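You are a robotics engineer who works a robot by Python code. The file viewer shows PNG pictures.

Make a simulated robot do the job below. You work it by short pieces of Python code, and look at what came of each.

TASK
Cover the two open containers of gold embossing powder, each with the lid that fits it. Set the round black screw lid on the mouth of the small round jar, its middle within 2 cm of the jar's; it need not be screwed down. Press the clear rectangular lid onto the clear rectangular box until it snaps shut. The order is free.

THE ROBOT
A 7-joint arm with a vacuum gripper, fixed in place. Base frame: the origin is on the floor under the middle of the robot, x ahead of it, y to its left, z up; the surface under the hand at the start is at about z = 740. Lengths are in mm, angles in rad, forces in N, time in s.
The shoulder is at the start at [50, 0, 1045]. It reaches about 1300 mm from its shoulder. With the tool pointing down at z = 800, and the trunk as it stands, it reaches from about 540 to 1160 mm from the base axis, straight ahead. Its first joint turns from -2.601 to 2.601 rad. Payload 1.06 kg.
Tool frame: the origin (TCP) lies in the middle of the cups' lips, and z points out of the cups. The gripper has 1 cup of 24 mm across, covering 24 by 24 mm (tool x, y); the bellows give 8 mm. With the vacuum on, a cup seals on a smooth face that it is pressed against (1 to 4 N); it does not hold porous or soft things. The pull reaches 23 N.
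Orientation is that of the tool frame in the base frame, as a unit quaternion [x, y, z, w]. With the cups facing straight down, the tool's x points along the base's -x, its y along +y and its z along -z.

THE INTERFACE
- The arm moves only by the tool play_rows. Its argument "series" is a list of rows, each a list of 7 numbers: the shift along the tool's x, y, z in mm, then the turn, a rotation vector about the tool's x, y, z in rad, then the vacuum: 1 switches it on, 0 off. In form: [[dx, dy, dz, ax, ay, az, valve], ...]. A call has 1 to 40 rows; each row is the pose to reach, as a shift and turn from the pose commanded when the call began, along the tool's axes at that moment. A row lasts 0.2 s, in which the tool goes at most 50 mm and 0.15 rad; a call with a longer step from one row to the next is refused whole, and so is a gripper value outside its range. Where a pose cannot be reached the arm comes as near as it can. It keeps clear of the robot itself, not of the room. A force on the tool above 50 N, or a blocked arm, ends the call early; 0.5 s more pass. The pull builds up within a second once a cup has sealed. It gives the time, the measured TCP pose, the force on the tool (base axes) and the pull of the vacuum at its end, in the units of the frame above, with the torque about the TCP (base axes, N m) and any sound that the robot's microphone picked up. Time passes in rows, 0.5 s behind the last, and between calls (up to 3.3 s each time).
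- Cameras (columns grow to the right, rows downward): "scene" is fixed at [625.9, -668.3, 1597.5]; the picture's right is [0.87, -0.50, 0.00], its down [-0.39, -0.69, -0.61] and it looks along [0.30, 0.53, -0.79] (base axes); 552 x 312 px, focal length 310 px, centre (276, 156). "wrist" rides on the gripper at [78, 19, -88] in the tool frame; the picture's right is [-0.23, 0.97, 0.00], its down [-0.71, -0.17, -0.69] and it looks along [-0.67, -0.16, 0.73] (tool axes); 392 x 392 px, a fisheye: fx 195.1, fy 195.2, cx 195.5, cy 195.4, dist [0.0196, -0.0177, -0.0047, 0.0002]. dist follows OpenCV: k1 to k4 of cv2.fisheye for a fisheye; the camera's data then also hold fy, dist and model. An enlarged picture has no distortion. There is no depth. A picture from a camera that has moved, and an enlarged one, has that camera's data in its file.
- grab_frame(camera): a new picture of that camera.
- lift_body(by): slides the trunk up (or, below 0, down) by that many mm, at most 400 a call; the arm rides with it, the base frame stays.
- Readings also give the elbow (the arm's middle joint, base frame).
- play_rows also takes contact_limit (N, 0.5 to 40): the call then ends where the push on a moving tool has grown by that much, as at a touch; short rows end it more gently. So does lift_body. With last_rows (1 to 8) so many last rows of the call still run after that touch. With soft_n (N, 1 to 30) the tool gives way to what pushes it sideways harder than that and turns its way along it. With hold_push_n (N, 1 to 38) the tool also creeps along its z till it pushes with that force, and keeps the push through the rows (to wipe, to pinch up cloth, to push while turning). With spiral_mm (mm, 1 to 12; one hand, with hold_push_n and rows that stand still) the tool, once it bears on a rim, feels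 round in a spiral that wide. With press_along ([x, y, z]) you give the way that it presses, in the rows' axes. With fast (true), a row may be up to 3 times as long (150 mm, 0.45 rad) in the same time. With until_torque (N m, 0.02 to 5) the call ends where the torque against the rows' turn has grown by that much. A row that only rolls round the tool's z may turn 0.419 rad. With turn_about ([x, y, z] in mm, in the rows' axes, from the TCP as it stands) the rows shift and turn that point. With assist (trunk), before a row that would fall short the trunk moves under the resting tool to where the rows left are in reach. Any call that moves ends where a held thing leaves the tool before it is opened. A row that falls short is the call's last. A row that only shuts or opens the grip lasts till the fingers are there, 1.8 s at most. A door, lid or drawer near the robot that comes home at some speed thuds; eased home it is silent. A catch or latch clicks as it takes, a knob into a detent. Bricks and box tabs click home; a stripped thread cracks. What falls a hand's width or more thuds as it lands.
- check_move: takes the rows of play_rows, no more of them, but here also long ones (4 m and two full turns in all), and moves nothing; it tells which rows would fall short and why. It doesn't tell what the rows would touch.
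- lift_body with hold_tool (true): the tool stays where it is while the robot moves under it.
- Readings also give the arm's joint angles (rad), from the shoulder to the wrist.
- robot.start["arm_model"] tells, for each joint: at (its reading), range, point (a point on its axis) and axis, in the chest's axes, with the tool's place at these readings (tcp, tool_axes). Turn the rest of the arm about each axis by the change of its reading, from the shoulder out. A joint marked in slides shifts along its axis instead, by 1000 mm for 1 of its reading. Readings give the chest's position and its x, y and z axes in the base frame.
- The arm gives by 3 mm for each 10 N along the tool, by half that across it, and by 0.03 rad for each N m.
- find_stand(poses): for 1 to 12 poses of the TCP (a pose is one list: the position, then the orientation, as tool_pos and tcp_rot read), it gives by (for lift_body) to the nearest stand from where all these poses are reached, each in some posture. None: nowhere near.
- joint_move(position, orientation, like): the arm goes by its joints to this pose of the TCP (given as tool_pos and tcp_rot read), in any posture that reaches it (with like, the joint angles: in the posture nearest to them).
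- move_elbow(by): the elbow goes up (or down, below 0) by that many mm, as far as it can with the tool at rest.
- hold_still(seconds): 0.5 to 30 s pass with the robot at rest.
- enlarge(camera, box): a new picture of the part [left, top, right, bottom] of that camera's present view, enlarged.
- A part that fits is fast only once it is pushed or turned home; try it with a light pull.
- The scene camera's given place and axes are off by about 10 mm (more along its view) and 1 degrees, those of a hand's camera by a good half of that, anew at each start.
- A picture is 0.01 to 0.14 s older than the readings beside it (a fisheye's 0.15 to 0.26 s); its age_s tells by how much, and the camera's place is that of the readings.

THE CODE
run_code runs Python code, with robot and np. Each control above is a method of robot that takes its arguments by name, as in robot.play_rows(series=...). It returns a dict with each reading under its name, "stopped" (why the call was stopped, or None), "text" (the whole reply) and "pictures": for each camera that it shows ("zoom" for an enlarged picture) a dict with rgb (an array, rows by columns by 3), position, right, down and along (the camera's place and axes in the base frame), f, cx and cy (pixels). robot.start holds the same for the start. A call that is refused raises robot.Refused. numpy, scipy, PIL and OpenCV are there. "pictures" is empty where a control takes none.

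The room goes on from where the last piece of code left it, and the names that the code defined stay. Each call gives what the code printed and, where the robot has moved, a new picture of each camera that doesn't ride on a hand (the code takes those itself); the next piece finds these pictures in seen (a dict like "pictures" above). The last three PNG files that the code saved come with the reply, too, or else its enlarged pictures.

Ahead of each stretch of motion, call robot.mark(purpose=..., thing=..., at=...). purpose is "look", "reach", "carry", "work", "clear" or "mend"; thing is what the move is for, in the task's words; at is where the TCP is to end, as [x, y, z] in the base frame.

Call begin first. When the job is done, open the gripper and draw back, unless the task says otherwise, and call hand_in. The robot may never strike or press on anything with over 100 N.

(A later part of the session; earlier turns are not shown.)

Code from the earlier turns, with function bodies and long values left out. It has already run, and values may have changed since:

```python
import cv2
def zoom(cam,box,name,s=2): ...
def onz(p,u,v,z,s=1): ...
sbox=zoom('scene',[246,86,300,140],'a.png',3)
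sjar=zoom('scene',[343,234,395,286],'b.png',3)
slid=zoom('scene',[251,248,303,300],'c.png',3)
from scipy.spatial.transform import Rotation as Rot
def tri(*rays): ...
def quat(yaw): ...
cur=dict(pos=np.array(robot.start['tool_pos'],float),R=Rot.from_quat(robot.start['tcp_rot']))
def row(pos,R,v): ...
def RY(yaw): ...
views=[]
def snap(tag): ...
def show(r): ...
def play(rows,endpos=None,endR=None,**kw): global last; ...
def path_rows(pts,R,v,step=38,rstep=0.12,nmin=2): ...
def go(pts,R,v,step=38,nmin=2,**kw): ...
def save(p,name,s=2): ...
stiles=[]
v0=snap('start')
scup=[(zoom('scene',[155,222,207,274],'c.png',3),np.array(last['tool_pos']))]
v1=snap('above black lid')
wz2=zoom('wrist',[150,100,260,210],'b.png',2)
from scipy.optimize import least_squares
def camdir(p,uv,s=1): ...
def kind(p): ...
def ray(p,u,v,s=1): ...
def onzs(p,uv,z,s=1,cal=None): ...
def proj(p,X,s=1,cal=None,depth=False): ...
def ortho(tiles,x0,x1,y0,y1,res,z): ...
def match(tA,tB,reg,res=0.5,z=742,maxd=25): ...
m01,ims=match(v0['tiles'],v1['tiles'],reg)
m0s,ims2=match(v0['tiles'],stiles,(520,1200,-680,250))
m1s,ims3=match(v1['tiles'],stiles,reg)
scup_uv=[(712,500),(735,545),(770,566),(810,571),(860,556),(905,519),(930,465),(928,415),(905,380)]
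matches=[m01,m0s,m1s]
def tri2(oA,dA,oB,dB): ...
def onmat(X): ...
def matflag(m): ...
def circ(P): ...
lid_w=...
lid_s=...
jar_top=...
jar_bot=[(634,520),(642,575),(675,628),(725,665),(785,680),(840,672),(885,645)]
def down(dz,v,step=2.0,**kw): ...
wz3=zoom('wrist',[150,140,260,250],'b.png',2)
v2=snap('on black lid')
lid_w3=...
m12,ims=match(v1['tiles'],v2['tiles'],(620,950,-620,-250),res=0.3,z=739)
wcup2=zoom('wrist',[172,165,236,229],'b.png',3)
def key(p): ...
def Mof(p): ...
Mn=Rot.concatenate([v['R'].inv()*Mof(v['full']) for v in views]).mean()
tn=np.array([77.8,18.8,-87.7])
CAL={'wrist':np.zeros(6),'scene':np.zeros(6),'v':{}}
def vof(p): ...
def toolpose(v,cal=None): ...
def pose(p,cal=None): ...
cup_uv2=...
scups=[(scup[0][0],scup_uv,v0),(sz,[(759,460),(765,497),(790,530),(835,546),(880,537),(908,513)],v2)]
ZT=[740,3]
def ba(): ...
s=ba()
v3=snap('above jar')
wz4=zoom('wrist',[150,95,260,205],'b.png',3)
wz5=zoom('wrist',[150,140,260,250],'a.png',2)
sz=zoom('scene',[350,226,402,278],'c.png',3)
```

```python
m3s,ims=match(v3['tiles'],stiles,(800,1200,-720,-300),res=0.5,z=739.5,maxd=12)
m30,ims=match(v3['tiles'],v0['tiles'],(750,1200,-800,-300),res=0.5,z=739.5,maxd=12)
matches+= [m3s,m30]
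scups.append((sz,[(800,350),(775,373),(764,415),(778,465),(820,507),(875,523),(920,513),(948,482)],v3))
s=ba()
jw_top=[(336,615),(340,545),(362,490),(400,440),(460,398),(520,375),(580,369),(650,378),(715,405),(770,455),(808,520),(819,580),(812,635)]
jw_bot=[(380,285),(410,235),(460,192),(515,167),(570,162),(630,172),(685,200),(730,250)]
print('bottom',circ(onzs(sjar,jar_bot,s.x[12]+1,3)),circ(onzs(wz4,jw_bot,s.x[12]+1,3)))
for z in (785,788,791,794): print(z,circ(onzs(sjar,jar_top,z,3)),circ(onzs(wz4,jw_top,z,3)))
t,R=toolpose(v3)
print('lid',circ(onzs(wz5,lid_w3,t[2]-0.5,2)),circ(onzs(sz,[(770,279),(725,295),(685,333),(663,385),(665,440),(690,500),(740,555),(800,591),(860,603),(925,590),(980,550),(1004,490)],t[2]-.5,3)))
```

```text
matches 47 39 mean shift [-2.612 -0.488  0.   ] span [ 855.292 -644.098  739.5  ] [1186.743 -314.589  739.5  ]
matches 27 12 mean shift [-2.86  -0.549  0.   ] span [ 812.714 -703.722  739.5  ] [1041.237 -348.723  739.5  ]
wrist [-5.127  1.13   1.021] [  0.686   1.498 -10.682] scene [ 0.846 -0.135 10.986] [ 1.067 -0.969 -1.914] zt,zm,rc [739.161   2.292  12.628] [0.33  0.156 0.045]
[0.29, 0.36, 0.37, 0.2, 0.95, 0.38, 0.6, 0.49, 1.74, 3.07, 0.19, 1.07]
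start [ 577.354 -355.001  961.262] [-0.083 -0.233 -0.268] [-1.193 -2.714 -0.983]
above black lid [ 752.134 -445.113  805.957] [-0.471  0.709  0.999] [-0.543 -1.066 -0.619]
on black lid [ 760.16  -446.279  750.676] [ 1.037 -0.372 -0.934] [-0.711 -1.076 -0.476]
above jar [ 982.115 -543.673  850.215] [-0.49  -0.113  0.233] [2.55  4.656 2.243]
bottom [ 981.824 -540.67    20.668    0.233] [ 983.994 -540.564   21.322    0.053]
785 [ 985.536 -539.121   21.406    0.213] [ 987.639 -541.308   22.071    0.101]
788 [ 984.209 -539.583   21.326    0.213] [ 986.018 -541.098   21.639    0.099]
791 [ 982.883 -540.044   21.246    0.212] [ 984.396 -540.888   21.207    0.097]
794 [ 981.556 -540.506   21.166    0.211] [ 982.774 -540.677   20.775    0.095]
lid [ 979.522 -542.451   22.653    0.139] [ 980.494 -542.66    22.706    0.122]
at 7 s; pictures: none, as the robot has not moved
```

```python
def dmatch(tA,tB,reg,res=0.5,z=739.5,win=48,sr=10,thr=0.75):
    # dense patch matching in the rectified pictures
    ims=[ortho(t,*reg,res,z) for t in (tA,tB)]
    def hp(im):
        g=np.log(im.astype(np.float32).mean(2)+8); return cv2.GaussianBlur(g,(0,0),1.2)-cv2.GaussianBlur(g,(0,0),5)
    a,b=hp(ims[0][0]),hp(ims[1][0]); mk=ims[0][1]&ims[1][1]; A=[];B=[]
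    for y in range(sr+8,a.shape[0]-win-sr-8,win//2):
        for x in range(sr+8,a.shape[1]-win-sr-8,win//2):
            if not mk[y-sr-8:y+win+sr+8,x-sr-8:x+win+sr+8].all(): continue
            c=cv2.matchTemplate(b[y-sr:y+win+sr,x-sr:x+win+sr],a[y:y+win,x:x+win],cv2.TM_CCOEFF_NORMED)
            j,i=np.unravel_index(c.argmax(),c.shape)
            if c[j,i]<thr or min(i,j)<1 or max(i,j)>2*sr-1: continue
            g=np.array([c[j,i+1]-c[j,i-1],c[j+1,i]-c[j-1,i]])/2
            hxy=(c[j+1,i+1]+c[j-1,i-1]-c[j+1,i-1]-c[j-1,i+1])/4
            H=np.array([[c[j,i+1]+c[j,i-1]-2*c[j,i],hxy],[hxy,c[j+1,i]+c[j-1,i]-2*c[j,i]]])
            if np.linalg.eigvalsh(H).max()>-0.02: continue
            d=np.array([i-sr,j-sr])-np.linalg.solve(H,g); cx,cy=x+win/2-.5,y+win/2-.5
            A.append([reg[0]+cx*res,reg[3]-cy*res,z]);B.append([reg[0]+(cx+d[0])*res,reg[3]-(cy+d[1])*res,z])
    A=np.array(A);B=np.array(B)
    H,inl=cv2.findHomography(A[:,:2],B[:,:2],cv2.RANSAC,1.5); inl=inl.ravel()>0
    print('dense',len(A),inl.sum(),(B-A)[inl].mean(0)); A=A[inl];B=B[inl]
    def cd(p,X):
        o,M=pose(p);c=(X-o)@M;return c/np.linalg.norm(c,axis=1,keepdims=True)
    return (tA[0],cd(tA[0],A),tB[0],cd(tB[0],B)),ims
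m3s,imsA=dmatch(v3['tiles'],stiles,(780,1200,-720,-300))
m30,ims=dmatch(v3['tiles'],v0['tiles'],(780,1150,-800,-350))
m31,ims=dmatch(v3['tiles'],v1['tiles'],(780,1100,-750,-350))
m0s2,_=dmatch(v0['tiles'],stiles,(520,1100,-700,-300))
m1s2,_=dmatch(v1['tiles'],stiles,(600,1000,-700,-350))
m012,_=dmatch(v0['tiles'],v1['tiles'],(560,1000,-750,-350))
matches=[m01,m0s,m1s,m12,m3s,m30,m31,m0s2,m1s2,m012]
SIG=[0.8,0.002]
def fs(d,k): 
    d=d*[1,1,1+k]; return d/np.linalg.norm(d,axis=1,keepdims=True)
def ba(fsig=1e-5):
    flags=[matflag(m) for m in matches]; nv=len(views)
    subs=[np.random.RandomState(0).permutation(len(m[1]))[:150] for m in matches]
    def unpack(x): return {'wrist':x[:6],'scene':x[6:12],'v':{v['tag']:x[17+6*i:23+6*i] for i,v in enumerate(views)}}
    def res(x,parts=False):
        cal=unpack(x); zt,zm,rc=x[12:15]; out=[]; K={'wrist':x[15],'scene':x[16]}
        for m,fl,ii in zip(matches,flags,subs):
            oA,MA=pose(m[0],cal);oB,MB=pose(m[2],cal); dA=fs(m[1][ii],K[kind(m[0])])@MA.T; dB=fs(m[3][ii],K[kind(m[2])])@MB.T
            z=zt+zm*fl[ii]
            A=oA+dA*((z-oA[2])/dA[:,2])[:,None];B=oB+dB*((z-oB[2])/dB[:,2])[:,None]
            out.append(((A-B)[:,:2]).ravel()/0.3)
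        o,M=pose(wcup2,cal); t,R=toolpose(v2,cal); Ri=R.inv(); ot=Ri.apply(o-t); d=Ri.apply(fs(camdir(wcup2,cup_uv2,3),K['wrist'])@M.T)
        X=ot+d*((0-ot[2])/d[:,2])[:,None]; out.append((np.hypot(X[:,0],X[:,1])-rc)/0.15)
        for p,uv,v in scups:
            t,R=toolpose(v,cal); o,M=pose(p,cal); d=fs(camdir(p,uv,3),K['scene'])@M.T; X=o+d*((t[2]-o[2])/d[:,2])[:,None]-t; out.append((np.hypot(X[:,0],X[:,1])-rc)/0.3)
        out.append(np.r_[x[:3]/4,x[3:6]/0.008,x[6:9]/10,x[9:12]/0.015,(zt-ZT[0])/ZT[1],(zm-2)/2,(rc-12)/0.7,x[15:17]/fsig])
        out.append(x[17:]/np.tile([SIG[0]]*3+[SIG[1]]*3,nv))
        if parts: return out
        rb=np.concatenate(out[:len(matches)]); rb=np.sign(rb)*np.sqrt(2*np.log1p(rb**2/2))
        return np.concatenate([rb]+out[len(matches):])
    x0=np.r_[CAL['wrist'],CAL['scene'],740,2,12,0,0,np.concatenate([CAL['v'].get(v['tag'],np.zeros(6)) for v in views])]
    sc=np.r_[[1]*3,[.002]*3]
    s=least_squares(res,x0,x_scale=np.r_[sc,sc,1,1,.1,.002,.002,np.tile(sc,nv)],max_nfev=60)
    CAL.update(unpack(s.x))
    sd=np.sqrt(np.diag(np.linalg.inv(s.jac.T@s.jac)))
    print('cost',s.cost,'wrist',s.x[:3],s.x[3:6]*1000,'scene',s.x[6:9],s.x[9:12]*1000,'zt,zm,rc',s.x[12:15],sd[12:15],'f',s.x[15:17]*100); print([round(float(np.median(np.abs(o))),2) for o in res(s.x,True)])
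    for v in views: print(v['tag'],toolpose(v)[0],CAL['v'][v['tag']][:3],CAL['v'][v['tag']][3:]*1000)
    return s
s=ba(0.01)
s=ba()
print('bottom',circ(onzs(sjar,jar_bot,s.x[12]+1,3)),circ(onzs(wz4,jw_bot,s.x[12]+1,3)))
for z in (788,791,794): print(z,circ(onzs(sjar,jar_top,z,3)),circ(onzs(wz4,jw_top,z,3)))
t,R=toolpose(v3)
lid_s3=[(770,279),(725,295),(685,333),(663,385),(665,440),(690,500),(740,555),(800,591),(860,603),(925,590),(980,550),(1004,490)]
print('lid',circ(onzs(wz5,lid_w3,t[2]-0.5,2)),circ(onzs(sz,lid_s3,t[2]-.5,3)))
```

```text
dense 328 328 [-0.433  0.167  0.   ]
dense 216 215 [-0.448 -0.018  0.   ]
dense 178 158 [-0.62   0.431  0.   ]
dense 334 332 [-0.115  0.231  0.   ]
dense 207 206 [-0.484  0.089  0.   ]
dense 460 458 [0.086 0.136 0.   ]
cost 635.4471845702857 wrist [-5.03   0.986  1.376] [ 0.112  1.059 -9.43 ] scene [ 0.564 -0.189 13.333] [ 0.86  -0.164 -1.489] zt,zm,rc [739.277   2.327  12.563] [0.482 0.051 0.048] f [ 0.028 -0.202]
[0.51, 0.58, 0.57, 0.28, 0.27, 0.15, 0.13, 0.21, 0.15, 0.11, 1.06, 1.14, 1.68, 5.65, 0.16, 0.32]
start [ 578.189 -355.271  961.272] [ 0.752 -0.503 -0.258] [-0.465 -1.192 -0.173]
above black lid [ 752.344 -445.206  806.011] [-0.261  0.615  1.053] [ 0.263 -0.393 -0.064]
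on black lid [ 760.405 -446.308  750.836] [ 1.283 -0.401 -0.774] [-0.359 -0.581  0.049]
above jar [ 980.801 -543.315  850.085] [-1.804  0.245  0.103] [0.877 0.544 0.757]
cost 637.7738158769258 wrist [-5.008  1.008  1.479] [ 0.311  1.055 -9.565] scene [ 0.87  -0.404 11.804] [ 0.573 -0.468 -1.379] zt,zm,rc [739.221   2.306  12.558] [0.478 0.05  0.048] f [-0. -0.]
[0.51, 0.59, 0.57, 0.28, 0.27, 0.15, 0.13, 0.18, 0.14, 0.11, 1.04, 1.1, 1.56, 5.74, 0.13, 0.33]
start [ 578.239 -355.273  961.28 ] [ 0.802 -0.505 -0.25 ] [-0.469 -1.173 -0.233]
above black lid [ 752.334 -445.211  806.015] [-0.27   0.61   1.057] [ 0.275 -0.389 -0.118]
on black lid [ 760.377 -446.315  750.838] [ 1.255 -0.408 -0.773] [-0.343 -0.601  0.006]
above jar [ 980.79  -543.296  850.066] [-1.815  0.264  0.084] [0.868 0.603 0.921]
bottom [ 981.859 -540.808   20.653    0.233] [ 983.159 -540.292   21.238    0.053]
788 [ 984.258 -539.701   21.308    0.213] [ 984.932 -540.761   21.56     0.099]
791 [ 982.931 -540.16    21.228    0.212] [ 983.293 -540.542   21.127    0.097]
794 [ 981.605 -540.619   21.148    0.211] [ 981.655 -540.323   20.693    0.095]
lid [ 978.146 -542.009   22.586    0.124] [ 980.605 -542.728   22.691    0.123]
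at 7 s; pictures: none, as the robot has not moved
```

```python
last=robot.hold_still(seconds=0.5); show(last)
v4=snap('above jar still'); v4['cmd']=None
wz4b=zoom('wrist',[150,95,260,205],'b.png',3)
szb=zoom('scene',[350,226,402,278],'c.png',3)
m4s,_=dmatch(v4['tiles'],stiles,(780,1200,-720,-300))
m43,_=dmatch(v4['tiles'],v3['tiles'],(780,950,-720,-300))
m40,_=dmatch(v4['tiles'],v0['tiles'],(780,1150,-800,-350))
```

```text
clock: 7.9
tool_pos: [981.2, -544.4, 850.0]
tcp_rot: [0.0, 1.0, 0.0, 0.001]
force: [-0.2, -0.6, 0.1]
mean force: [-0.15, 0.05, -0.37]
moment: [0.0, -0.01, -0.01]
pull: 22.6
joint angles: [0.529, 1.569, 0.281, 0.318, 0.0, -1.569, -0.529]
elbow: [894.2, -492.4, 1041.2]
trunk travel left (down, up): [-540.0, 170.0]
chest position: [0.3, 0.2, 1044.7]
chest axes: [[1.0, 0.0, 0.0], [0.0, 1.0, 0.0], [0.0, 0.0, 1.0]]
b.png 3.15 times; it has an f, cx and cy of its own (392, 392, 3) {'position': array([ 903. , -524. ,  937.7]), 'right': array([ 0.233,  0.972, -0.   ]), 'down': array([ 0.709, -0.17 ,  0.684]), 'along': array([ 0.665, -0.16 , -0.729]), 'f': 615.1, 'cx': 160.0, 'cy': 360.5, 'age_s': 0.199}
c.png 6.00 times; it has an f, cx and cy of its own (312, 552, 3) {'position': array([ 625.9, -668.3, 1597.5]), 'right': array([ 0.868, -0.497,  0.   ]), 'down': array([-0.394, -0.689, -0.608]), 'along': array([ 0.302,  0.528, -0.794]), 'f': 1857.5, 'cx': -324.0, 'cy': -420.0, 'age_s': 0.048}
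dense 334 332 [3.261 0.007 0.   ]
dense 135 135 [2.972 0.145 0.   ]
dense 214 213 [2.572 0.25  0.   ]
at 8 s; pictures: scene, b.png, c.png
```

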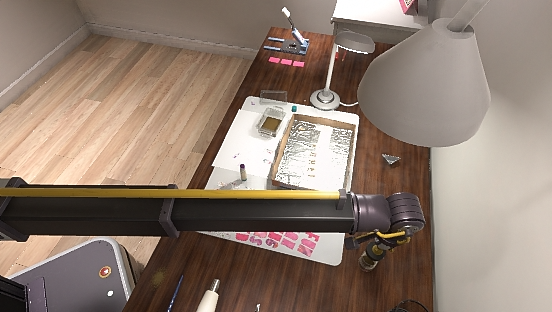

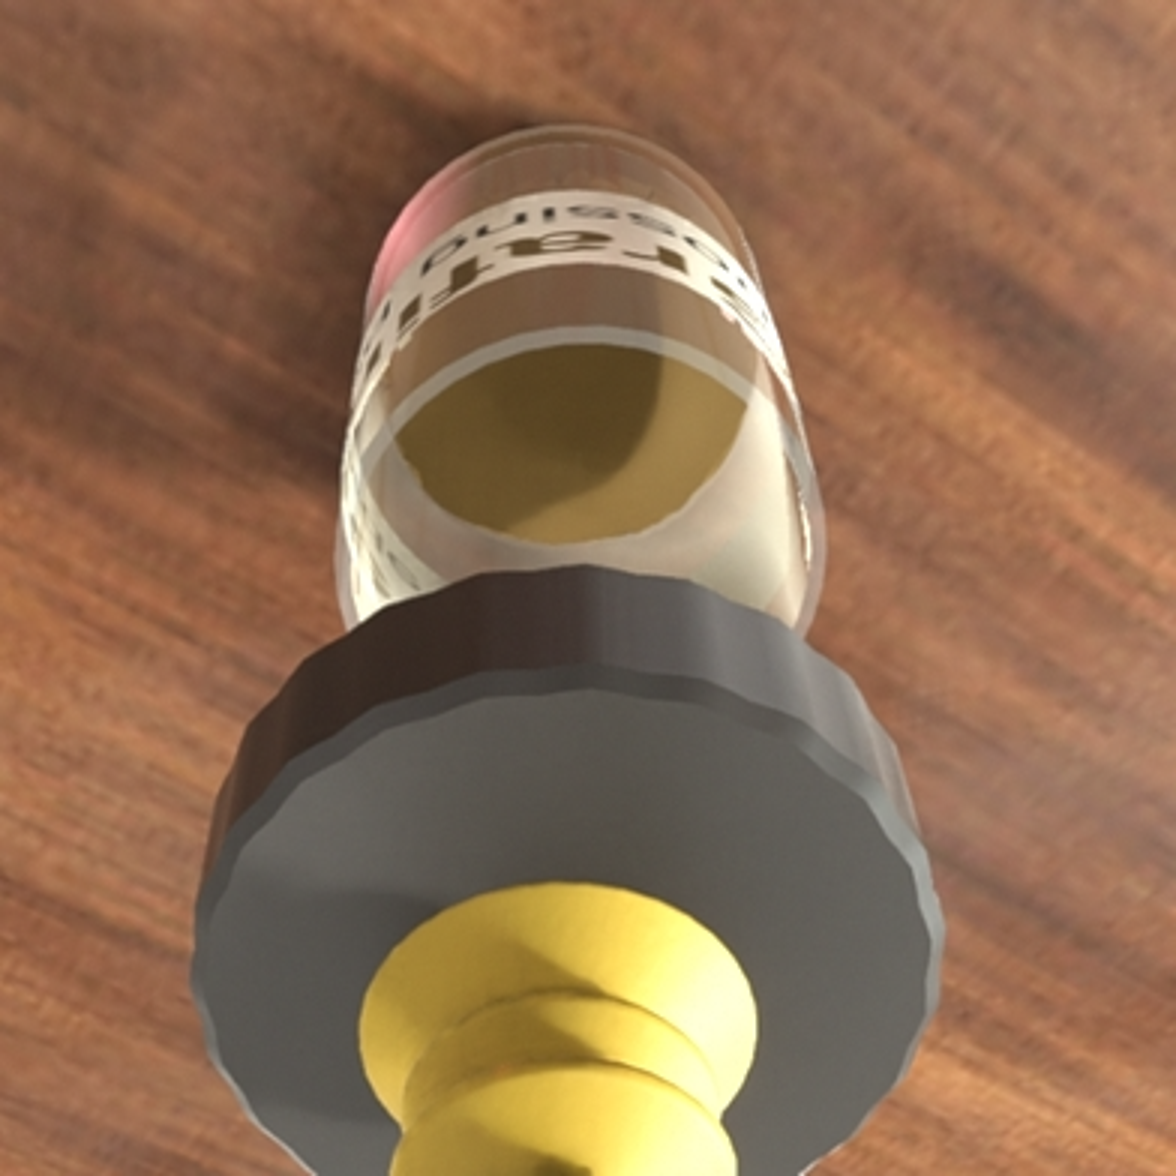

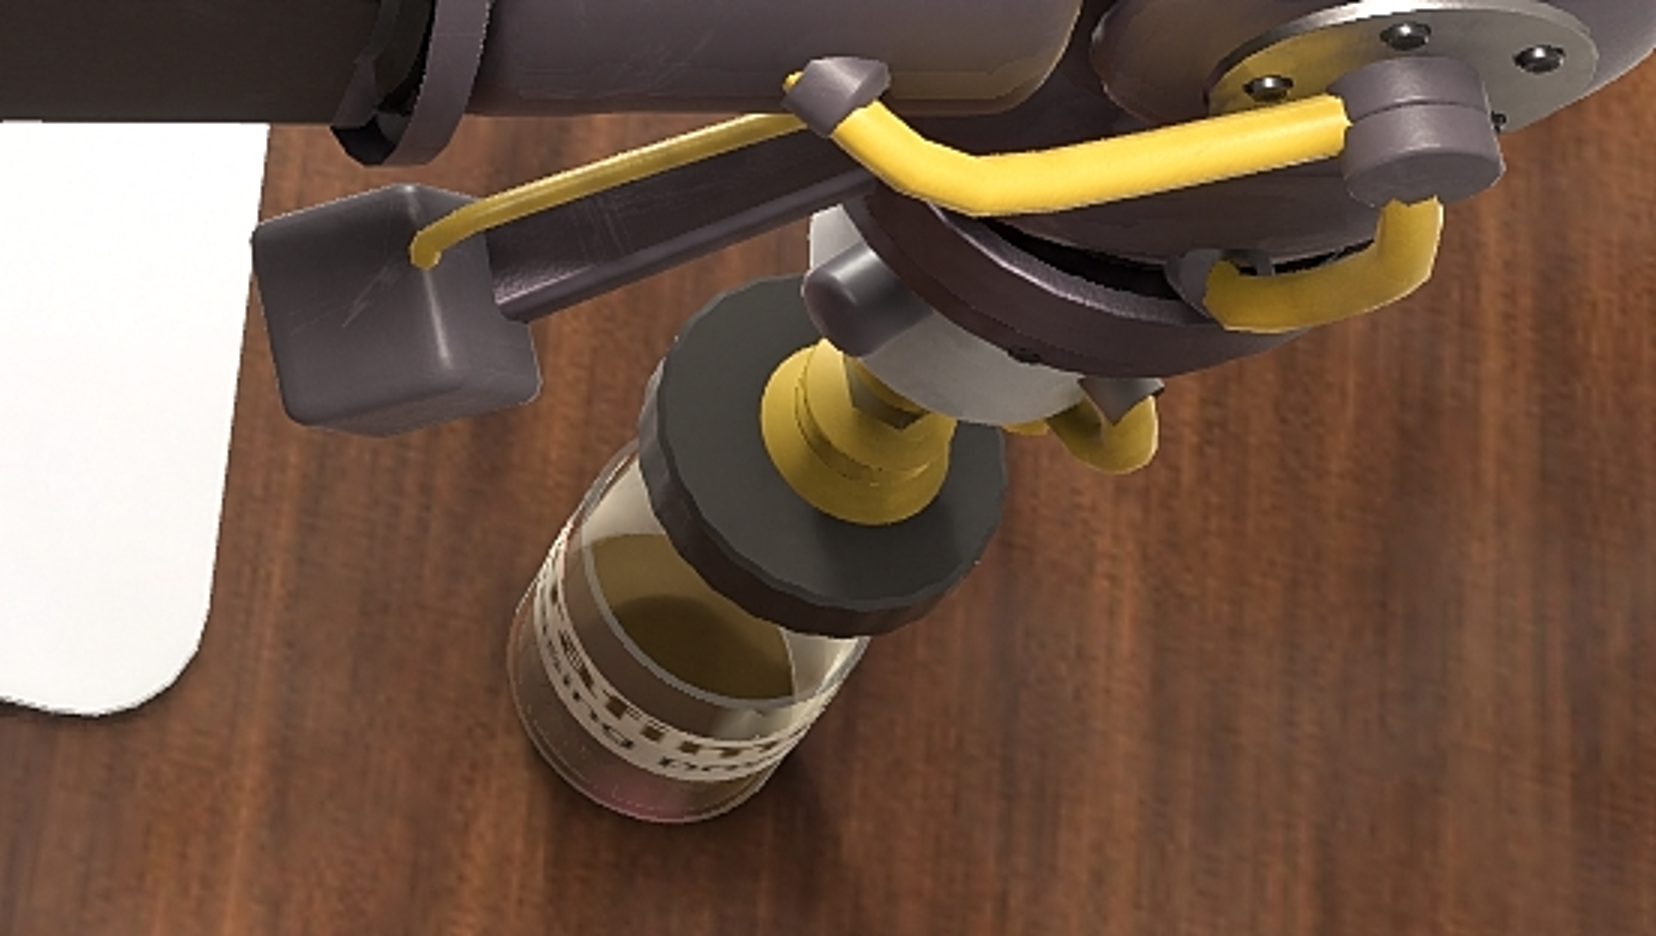

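```python
matches=[m01,m0s,m1s,m12,m4s,m40,m0s2,m1s2,m012]
scups=[scups[0],scups[1],(szb,[(797,351),(772,374),(761,416),(775,466),(817,508),(872,524),(917,514),(945,483)],v4)]
v1['loose']=3;v2['loose']=2;v3['loose']=5
import inspect
def ba(fsig=1e-5):
    flags=[matflag(m) for m in matches]; nv=len(views)
    subs=[np.random.RandomState(0).permutation(len(m[1]))[:150] for m in matches]
    sg=np.concatenate([np.array([SIG[0]]*3+[SIG[1]]*3)*v.get('loose',1) for v in views])
    def unpack(x): return {'wrist':x[:6],'scene':x[6:12],'v':{v['tag']:x[15+6*i:21+6*i] for i,v in enumerate(views)}}
    def res(x,parts=False):
        cal=unpack(x); zt,zm,rc=x[12:15]; out=[]
        for m,fl,ii in zip(matches,flags,subs):
            oA,MA=pose(m[0],cal);oB,MB=pose(m[2],cal); dA=m[1][ii]@MA.T; dB=m[3][ii]@MB.T
            z=zt+zm*fl[ii]
            A=oA+dA*((z-oA[2])/dA[:,2])[:,None];B=oB+dB*((z-oB[2])/dB[:,2])[:,None]
            out.append(((A-B)[:,:2]).ravel()/0.3)
        o,M=pose(wcup2,cal); t,R=toolpose(v2,cal); Ri=R.inv(); ot=Ri.apply(o-t); d=Ri.apply(camdir(wcup2,cup_uv2,3)@M.T)
        X=ot+d*((0-ot[2])/d[:,2])[:,None]; out.append((np.hypot(X[:,0],X[:,1])-rc)/0.15)
        for p,uv,v in scups:
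            t,R=toolpose(v,cal); X=onzs(p,uv,t[2],3,cal)-t; out.append((np.hypot(X[:,0],X[:,1])-rc)/0.3/v.get('loose',1))
        out.append(np.r_[x[:3]/4,x[3:6]/0.008,x[6:9]/10,x[9:12]/0.015,(zt-ZT[0])/ZT[1],(zm-2)/2,(rc-12)/0.7])
        out.append(x[15:]/sg)
        if parts: return out
        rb=np.concatenate(out[:len(matches)]); rb=np.sign(rb)*np.sqrt(2*np.log1p(rb**2/2))
        return np.concatenate([rb]+out[len(matches):])
    x0=np.r_[CAL['wrist'],CAL['scene'],739.5,2.3,12.5,np.concatenate([CAL['v'].get(v['tag'],np.zeros(6)) for v in views])]
    sc=np.r_[[1]*3,[.002]*3]
    s=least_squares(res,x0,x_scale=np.r_[sc,sc,1,1,.1,np.tile(sc,nv)],max_nfev=40)
    CAL.update(unpack(s.x))
    sd=np.sqrt(np.diag(np.linalg.inv(s.jac.T@s.jac)))
    print('cost',s.cost,'wrist',s.x[:3],s.x[3:6]*1000,'scene',s.x[6:9],s.x[9:12]*1000,'zt,zm,rc',s.x[12:15],sd[12:15]); print([round(float(np.median(np.abs(o))),2) for o in res(s.x,True)])
    for v in views: print(v['tag'],toolpose(v)[0],CAL['v'][v['tag']][:3],CAL['v'][v['tag']][3:]*1000)
    return s
s=ba()
jw_top2=[(343,622),(334,570),(341,505),(362,452),(400,403),(460,358),(520,333),(587,325),(655,334),(720,361),(775,408),(812,470),(827,540),(820,595),(806,630)]
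jw_bot2=[(380,255),(410,203),(460,157),(515,131),(572,124),(632,133),(688,163),(735,213)]
print('bottom',circ(onzs(sjar,jar_bot,s.x[12]+1,3)),circ(onzs(wz4b,jw_bot2,s.x[12]+1,3)))
for z in (788,791,794): print(z,circ(onzs(sjar,jar_top,z,3)),circ(onzs(wz4b,jw_top2,z,3)))
t,R=toolpose(v4)
wz5b=robot.enlarge(camera='wrist',box=[150,140,260,250])['pictures']['zoom']
print('lid',circ(onzs(wz5b,lid_w3,t[2]-0.5,2)),circ(onzs(szb,np.array(lid_s3)+[-3,1],t[2]-.5,3)))
```

```text
cost 414.17778477366977 wrist [-4.73   0.915  2.706] [-1.194 -1.733 -6.991] scene [-0.685  0.304 15.795] [-0.621  1.288  1.244] zt,zm,rc [739.969   2.248  12.491] [0.629 0.054 0.05 ]
[0.5, 0.63, 0.55, 0.28, 0.12, 0.1, 0.13, 0.12, 0.12, 0.42, 0.1, 0.4, 0.48, 0.15, 0.13]
start [ 578.084 -354.926  960.967] [ 0.647 -0.157 -0.563] [-0.201  0.187  0.213]
above black lid [ 750.855 -444.967  806.676] [-1.75   0.855  1.718] [0.626 1.01  0.47 ]
on black lid [ 758.88  -446.112  751.812] [-0.243 -0.205  0.202] [0.066 0.844 0.644]
above jar [ 982.605 -543.56   849.982] [-0. -0.  0.] [ 0.  0. -0.]
above jar still [ 980.735 -544.018  850.439] [-0.418  0.06   0.41 ] [ 0.564 -0.582 -0.082]
bottom [ 979.218 -540.974   20.543    0.232] [ 980.406 -540.307   21.022    0.031]
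788 [ 981.843 -539.772   21.197    0.212] [ 982.291 -540.796   21.493    0.051]
791 [ 980.518 -540.224   21.117    0.211] [ 980.712 -540.588   21.059    0.05 ]
794 [ 979.193 -540.676   21.037    0.21 ] [ 979.133 -540.379   20.625    0.049]
lid [ 978.262 -542.866   22.388    0.118] [ 977.493 -542.723   22.552    0.126]
at 8 s; pictures: 195_zoom.png
```

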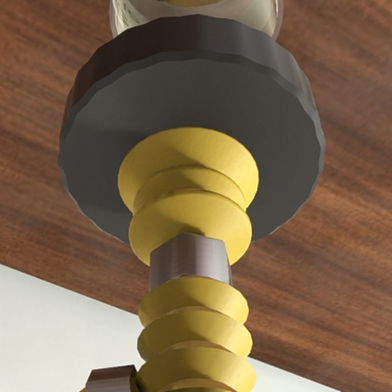

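```python
cur['pos']=np.array([980.9,-544.2,850.1])
def go(pts,R,v,step=38,nmin=2,settle=0,**kw):
    rows,X=path_rows(pts,R,v,step,nmin=nmin)
    return play(rows+[rows[-1]]*settle,pts[-1],R,**kw)
r=go([[983.4,-541.8,808]],RY(0),1,nmin=3,settle=1)
v5=snap('near jar')
wz6=zoom('wrist',[150,115,260,225],'b.png',3)
szc=zoom('scene',[350,226,402,278],'c.png',3)
m54,_=dmatch(v5['tiles'],v4['tiles'],(800,1000,-680,-400),z=740)
print(toolpose(v5)[0])
```

```text
clock: 9.0
tool_pos: [985.6, -541.0, 807.9]
tcp_rot: [0.0, 1.0, 0.0, 0.001]
force: [-0.1, 0.6, -0.3]
moment: [0.01, -0.02, -0.01]
pull: 23.1
joint angles: [0.524, 1.531, 0.284, 0.318, 0.0, -1.531, -0.525]
elbow: [897.2, -488.9, 1005.2]
joints allow a turn about the tool's z of: [3.491, -2.443]
trunk travel left (down, up): [-540.0, 170.0]
chest position: [0.3, 0.2, 1044.7]
chest axes: [[1.0, 0.0, 0.0], [0.0, 1.0, 0.0], [0.0, 0.0, 1.0]]
b.png 3.27 times; it has an f, cx and cy of its own (392, 392, 3) {'position': array([ 908.6, -521.2,  895.8]), 'right': array([ 0.235,  0.972, -0.   ]), 'down': array([ 0.709, -0.171,  0.684]), 'along': array([ 0.665, -0.161, -0.729]), 'f': 637.9, 'cx': 160.1, 'cy': 289.8, 'age_s': 0.206}
c.png 6.00 times; it has an f, cx and cy of its own (312, 552, 3) {'position': array([ 625.9, -668.3, 1597.5]), 'right': array([ 0.868, -0.497,  0.   ]), 'down': array([-0.394, -0.689, -0.608]), 'along': array([ 0.302,  0.528, -0.794]), 'f': 1857.5, 'cx': -324.0, 'cy': -420.0, 'age_s': 0.021}
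dense 119 118 [-0.54 -1.26  0.  ]
[ 985.794 -540.81   807.972]
at 9 s; pictures: scene, b.png, c.png
```

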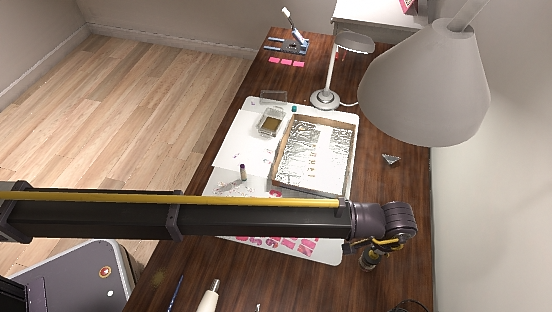

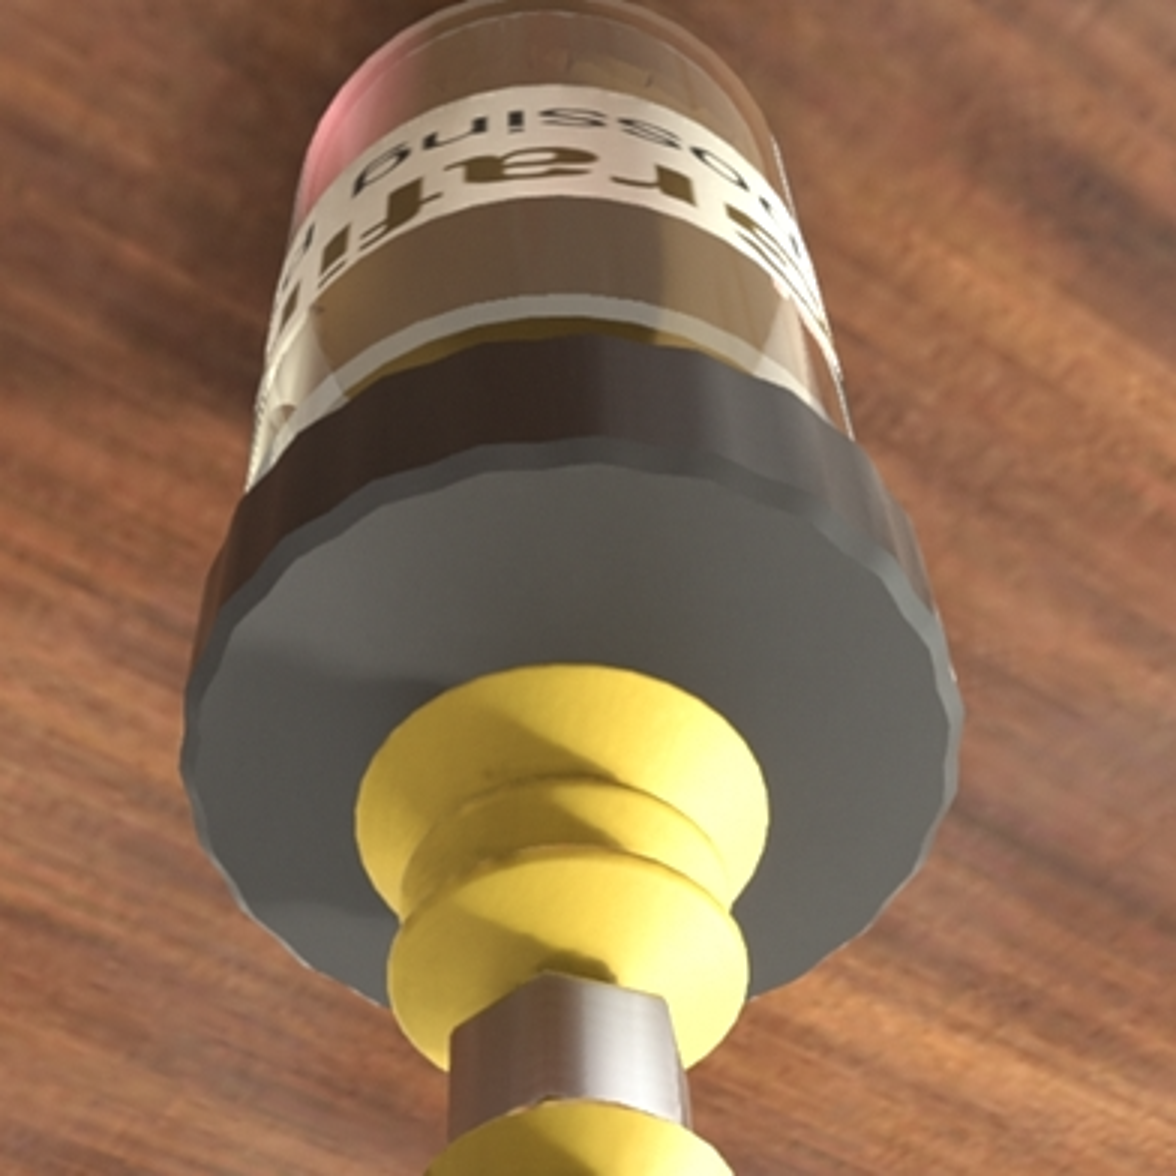

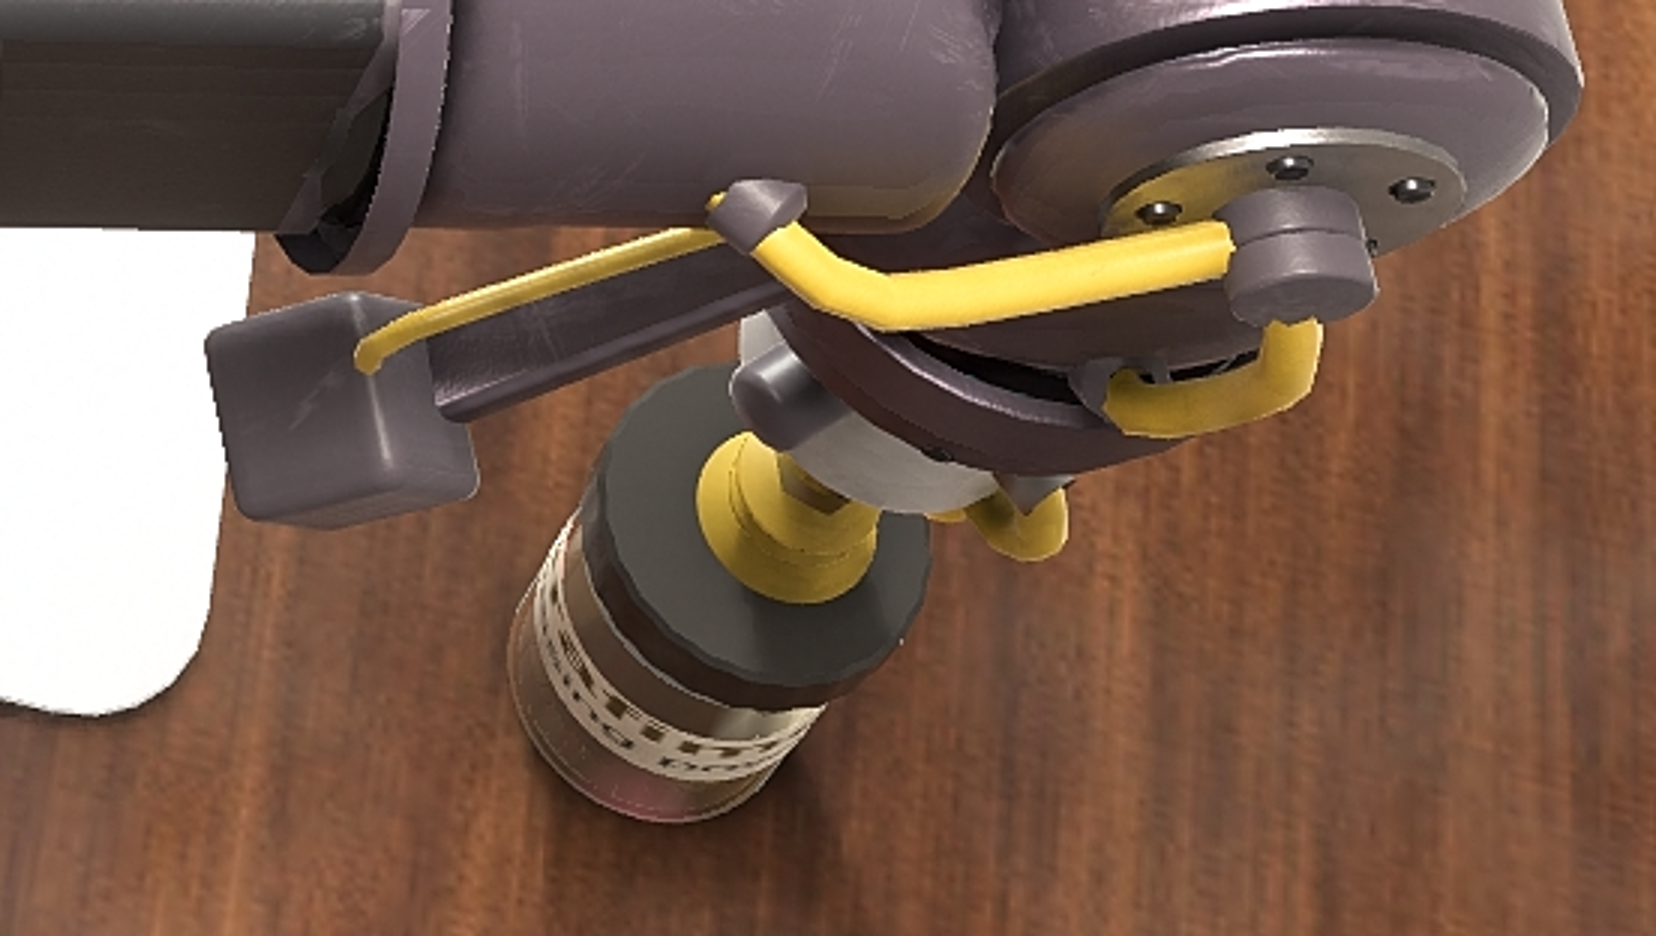

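```python
def locate(v,refs,reg,z=740,**kw):
    # pose of one stop from matches against known views
    ms=[]
    for t in refs:
        try: ms.append(dmatch(v['tiles'],t,reg,z=z,**kw)[0])
        except Exception as e: print('no match',e)
    fl=[matflag(m) for m in ms]
    def res(x):
        cal=dict(CAL,v=dict(CAL['v'],**{v['tag']:x})); out=[]
        for m,f_ in zip(ms,fl):
            oA,MA=pose(m[0],cal);oB,MB=pose(m[2],cal); dA=m[1]@MA.T; dB=m[3]@MB.T; zz=s.x[12]+s.x[13]*f_
            A=oA+dA*((zz-oA[2])/dA[:,2])[:,None];B=oB+dB*((zz-oB[2])/dB[:,2])[:,None]; out.append((A-B)[:,:2].ravel()/0.3)
        return np.concatenate(out+[x/np.r_[2,2,.5,.001,.001,.002]])
    q=least_squares(res,np.zeros(6),x_scale=[1,1,1,.002,.002,.002],loss='soft_l1'); CAL['v'][v['tag']]=q.x
    print(v['tag'],toolpose(v)[0],q.x[:3],q.x[3:]*1000); return ms
_=locate(v5,[v4['tiles'],stiles],(800,1050,-680,-400))
t,R=toolpose(v5)
print('lid scene',circ(onzs(szc,[(700,368),(655,385),(622,420),(605,470),(607,525),(633,585),(680,637),(740,673),(800,685),(860,670),(905,630),(927,575)],t[2]-.5,3)))
wz5c=robot.enlarge(camera='wrist',box=[150,140,260,250])['pictures']['zoom']
print('lid wrist',circ(onzs(wz5c,lid_w3,t[2]-0.5,2)))
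P=onzs(wz6,[(290,425),(340,368),(400,332),(480,302),(570,293),(660,305),(740,337),(800,385)],791.2,3)
print(circ(P),least_squares(lambda c:np.linalg.norm(P[:,:2]-c,axis=1)-21.05,[980,-540]).x)
```

```text
dense 158 156 [-0.319 -1.167  0.   ]
dense 107 107 [-0.137 -0.884  0.   ]
near jar [ 985.099 -541.479  809.73 ] [-0.696 -0.669  1.758] [0.851 0.529 0.885]
lid scene [ 981.068 -540.91    22.708    0.24 ]
lid wrist [ 982.625 -540.326   22.381    0.12 ]
[ 980.134 -540.27    20.424    0.053] [ 980.85  -540.373]
at 9 s; pictures: 225_zoom.png
```

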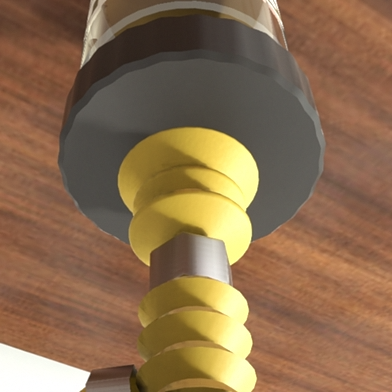

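```python
cur['pos']=np.array([985.2,-541.4,808.])
pts=[[984.2,-541.3,806],[983.7,-541.3,804]]+[[983.7,-541.3,z] for z in np.arange(802,789,-2.)]
r=play([row(p,RY(0),1) for p in pts],pts[-1],RY(0),contact_limit=2.5)
wz7=zoom('wrist',[150,115,260,225],'b.png',3)
szd=zoom('scene',[350,226,402,278],'c.png',3)
```

```text
clock: 10.9
tool_pos: [985.5, -541.8, 798.4]
tcp_rot: [0.0, 1.0, 0.0, 0.001]
force: [0.3, -0.4, 0.0]
moment: [0.0, -0.01, 0.0]
pull: 23.1
joint angles: [0.525, 1.52, 0.284, 0.318, 0.0, -1.52, -0.525]
elbow: [896.9, -496.2, 996.6]
joints allow a turn about the tool's z of: [3.491, -2.443]
trunk travel left (down, up): [-540.0, 170.0]
chest position: [0.3, 0.2, 1044.6]
chest axes: [[1.0, 0.0, 0.0], [0.0, 1.0, 0.0], [0.0, 0.0, 1.0]]
stopped in row 7: the force on the tool changed by as much as was asked; the commanded pose now lies on the row's line, as far along as the tool got
b.png 3.27 times; it has an f, cx and cy of its own (392, 392, 3) {'position': array([ 907.7, -522.6,  884.5]), 'right': array([0.235, 0.972, 0.001]), 'down': array([ 0.708, -0.172,  0.685]), 'along': array([ 0.666, -0.161, -0.728]), 'f': 637.9, 'cx': 160.1, 'cy': 289.8, 'age_s': 0.219}
c.png 6.00 times; it has an f, cx and cy of its own (312, 552, 3) {'position': array([ 625.9, -668.3, 1597.5]), 'right': array([ 0.868, -0.497,  0.   ]), 'down': array([-0.394, -0.689, -0.608]), 'along': array([ 0.302,  0.528, -0.794]), 'f': 1857.5, 'cx': -324.0, 'cy': -420.0, 'age_s': 0.035}
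at 11 s; pictures: scene, b.png, c.png
```

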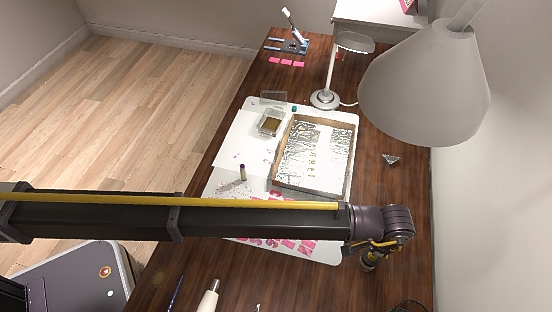

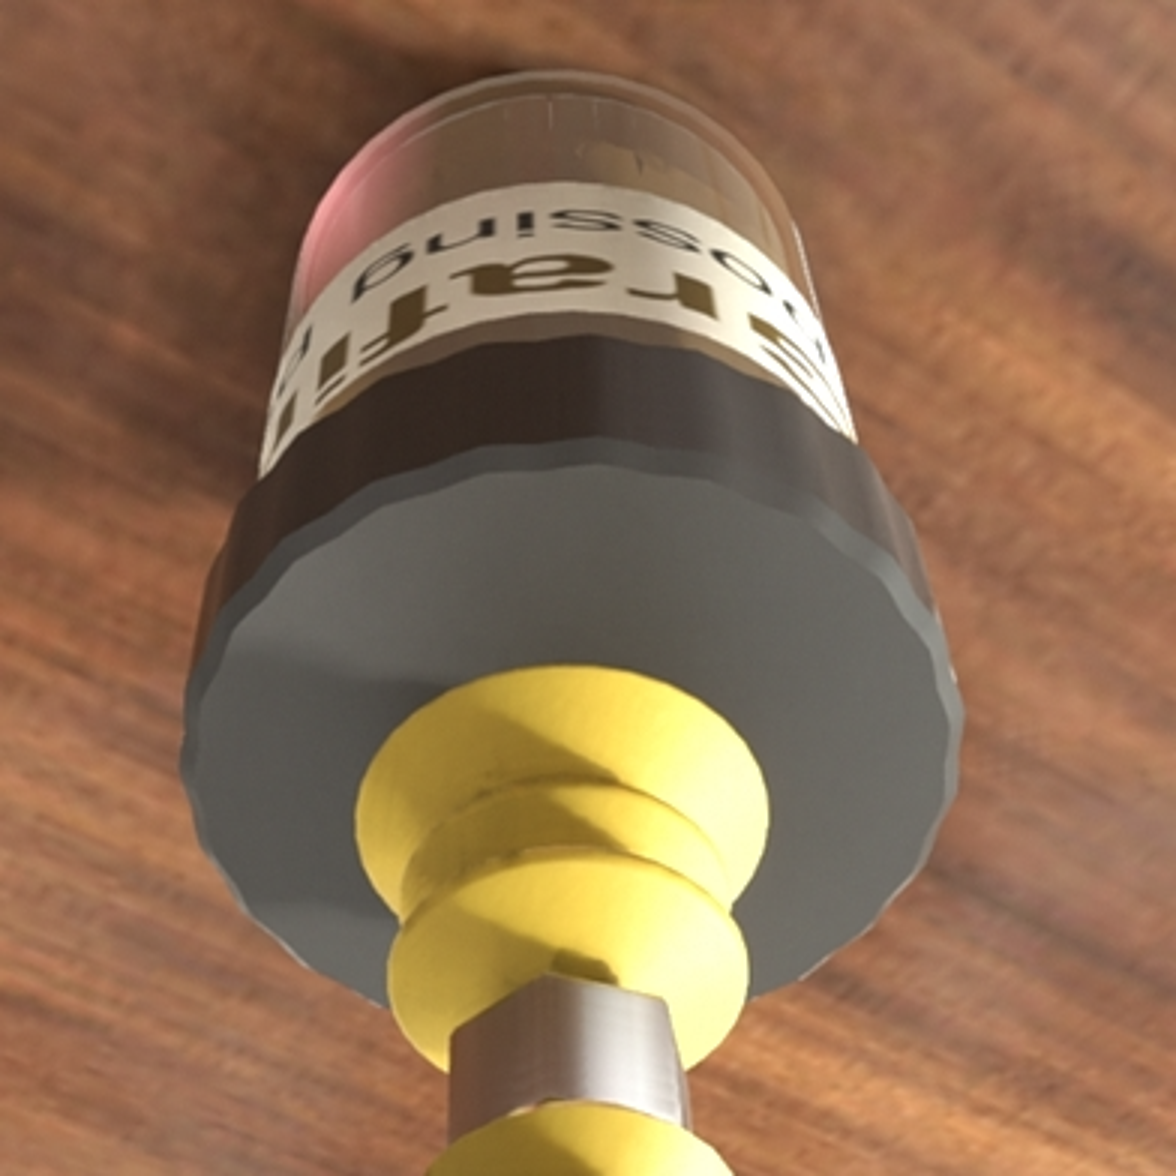

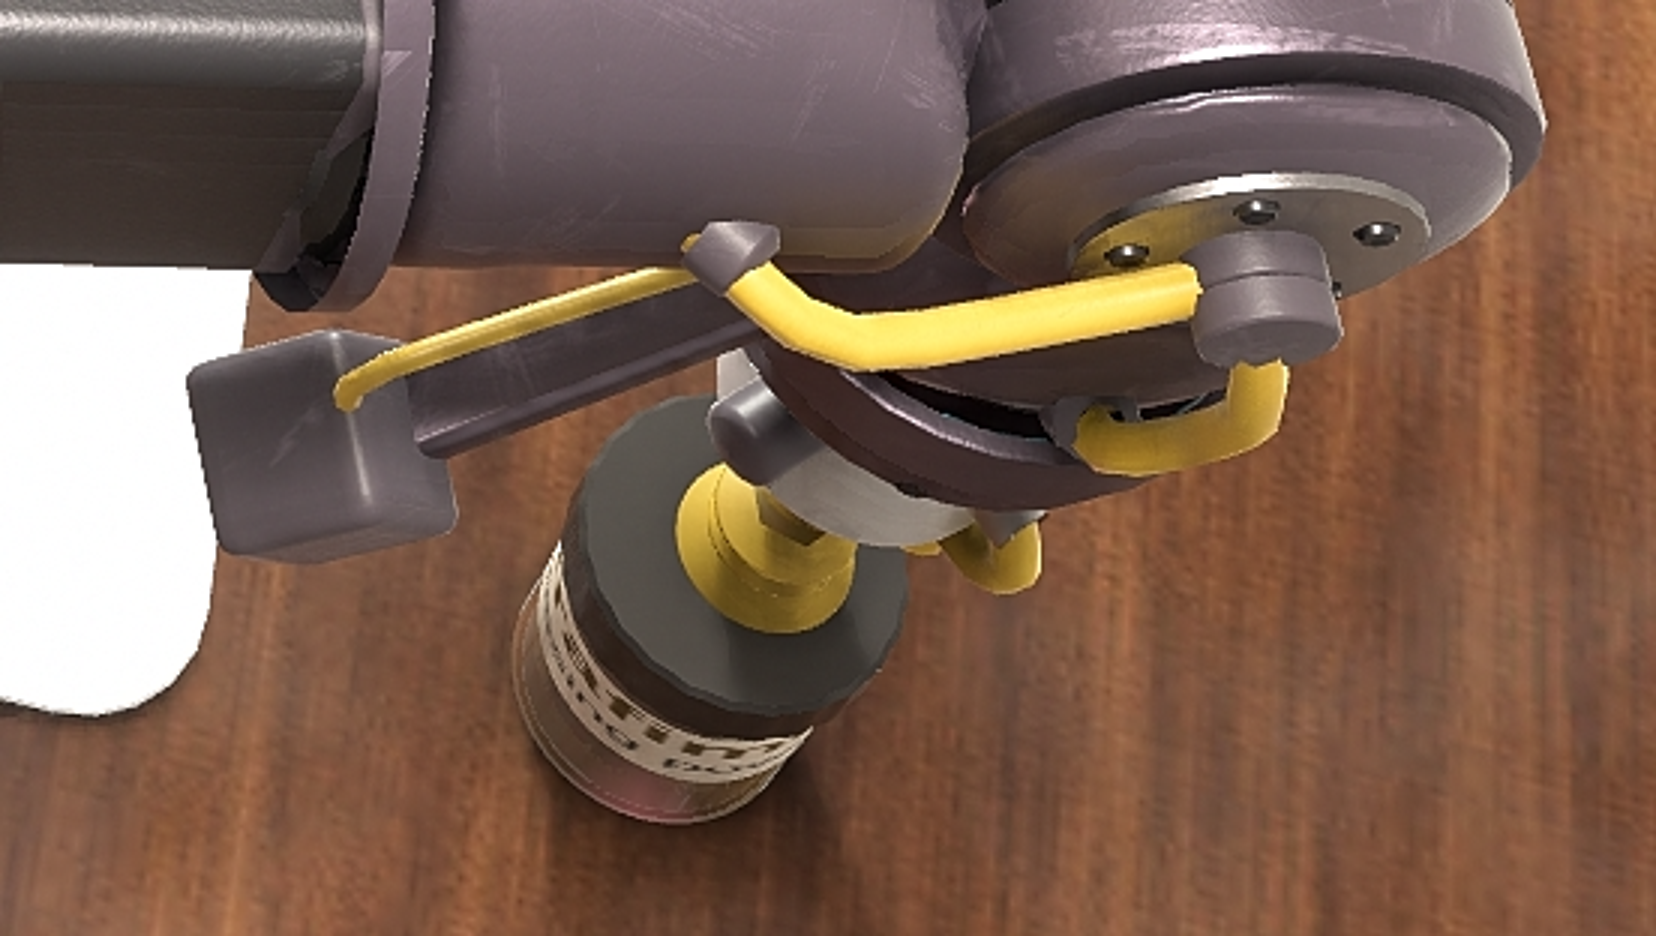

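```python
C=onzs(sbox,[(617,75),(1076,88),(1072,322),(594,308)],749,3); print(C,C.mean(0))
for z in (785,790,795):
    B=onzs(sbox,[(725,367),(1068,458),(888,815),(520,700)],z,3); print(z,B.mean(0),np.linalg.norm(B-np.roll(B,1,0),axis=1))
print(np.linalg.norm(C-np.roll(C,1,0),axis=1))
cur['pos']=np.array([984.5,-541.8,798.4])
c=C.mean(0)
pts=[[984,-538,835],[965,-400,862],[975,-130,865],[1030,60,858],[c[0],c[1],815]]
rows,X=path_rows(pts,RY(np.radians(-60)),0,step=46); print(X)
print(robot.check_move(series=rows)['text'])
```

```text
[[1063.031  216.366  749.   ]
 [1153.87   158.917  749.   ]
 [1112.25    91.845  749.   ]
 [1021.248  149.371  749.   ]] [1087.6    154.125  749.   ]
785 [1003.341   21.543  785.   ] [104.494  77.632 107.233  80.722]
790 [1001.007   17.283  790.   ] [103.841  77.146 106.562  80.218]
795 [998.673  13.023 795.   ] [103.188  76.661 105.892  79.713]
[ 78.957 107.481  78.936 107.659]
[[ 984.496 -541.769  801.725]
 [ 984.444 -541.376  811.363]
 [ 984.245 -539.857  826.712]
 [ 982.364 -528.995  842.664]
 [ 977.911 -505.275  850.454]
 [ 972.968 -476.553  855.695]
 [ 968.269 -443.805  859.453]
 [ 965.142 -407.57   861.769]
 [ 965.159 -368.503  862.688]
 [ 965.817 -327.328  863.437]
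 [ 966.997 -284.584  864.051]
 [ 968.691 -240.803  864.516]
 [ 970.874 -196.516  864.826]
 [ 973.509 -152.252  864.981]
 [ 977.247 -108.608  864.912]
 [ 985.458  -66.664  864.247]
 [ 996.839  -27.109  863.024]
 [1009.81     9.718  861.332]
 [1023.178   43.567  859.237]
 [1036.294   73.951  855.87 ]
 [1049.694   98.942  847.459]
 [1062.084  118.709  837.402]
 [1072.598  133.952  828.195]
 [1080.665  144.985  821.049]
 [1085.806  151.787  816.55 ]
 [1087.6    154.125  815.   ]]
every row is in reach
at 11 s; pictures: scene
```

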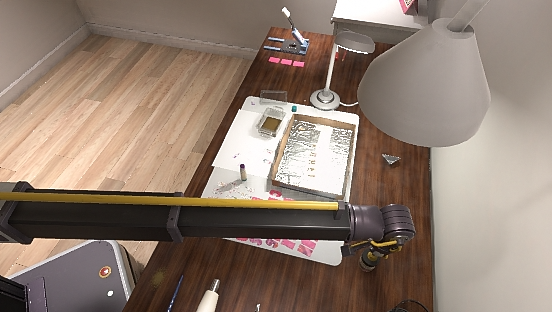

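```python
robot.mark(purpose='clear',thing='round black screw lid',at=[984,-540,830])
r=robot.play_rows(series=[[0,0,0,0,0,0,0]]); print(r['pull'],r['force'],r['stopped'])
assert r['pull']<2
robot.mark(purpose='reach',thing='clear rectangular lid',at=[1088,154,748])
RP=RY(np.radians(-60))
r=go(pts,RP,0,step=46,settle=2)
v6=snap('above clear lid')
save(v6['full'],'a.png')
wl=zoom('wrist',[110,60,300,250],'b.png',3)
sj2=zoom('scene',[343,234,395,286],'c.png',2)
```

```text
0.0 [0.2, 0.1, 0.7] None
clock: 17.4
tool_pos: [1086.7, 155.4, 812.6]
tcp_rot: [0.498, 0.867, -0.002, 0.0]
force: [-0.4, -0.6, -0.4]
mean force: [-0.1, -0.04, 0.29]
moment: [0.0, -0.03, -0.01]
pull: 0.0
joint angles: [-0.15, 1.534, 0.271, 0.298, -0.005, -1.536, 1.192]
elbow: [986.6, 140.0, 1008.8]
joints allow a turn about the tool's z of: [1.745, -4.189]
trunk travel left (down, up): [-540.0, 170.0]
chest position: [0.3, 0.3, 1044.7]
chest axes: [[1.0, 0.0, 0.0], [0.0, 1.0, -0.0001], [0.0, 0.0001, 1.0]]
b.png 1.55 times; it has an f, cx and cy of its own (392, 392, 3) {'position': array([1063.2,  233.2,  901. ]), 'right': array([ 0.958,  0.286, -0.003]), 'down': array([ 0.209, -0.693,  0.69 ]), 'along': array([ 0.195, -0.662, -0.724]), 'f': 301.5, 'cx': 171.6, 'cy': 290.5, 'age_s': 0.19}
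c.png 6.00 times; it has an f, cx and cy of its own (312, 552, 3) {'position': array([ 625.9, -668.3, 1597.5]), 'right': array([ 0.868, -0.497,  0.   ]), 'down': array([-0.394, -0.689, -0.608]), 'along': array([ 0.302,  0.528, -0.794]), 'f': 1857.5, 'cx': -282.0, 'cy': -468.0, 'age_s': 0.039}
at 17 s; pictures: scene, a.png, b.png, c.png
```

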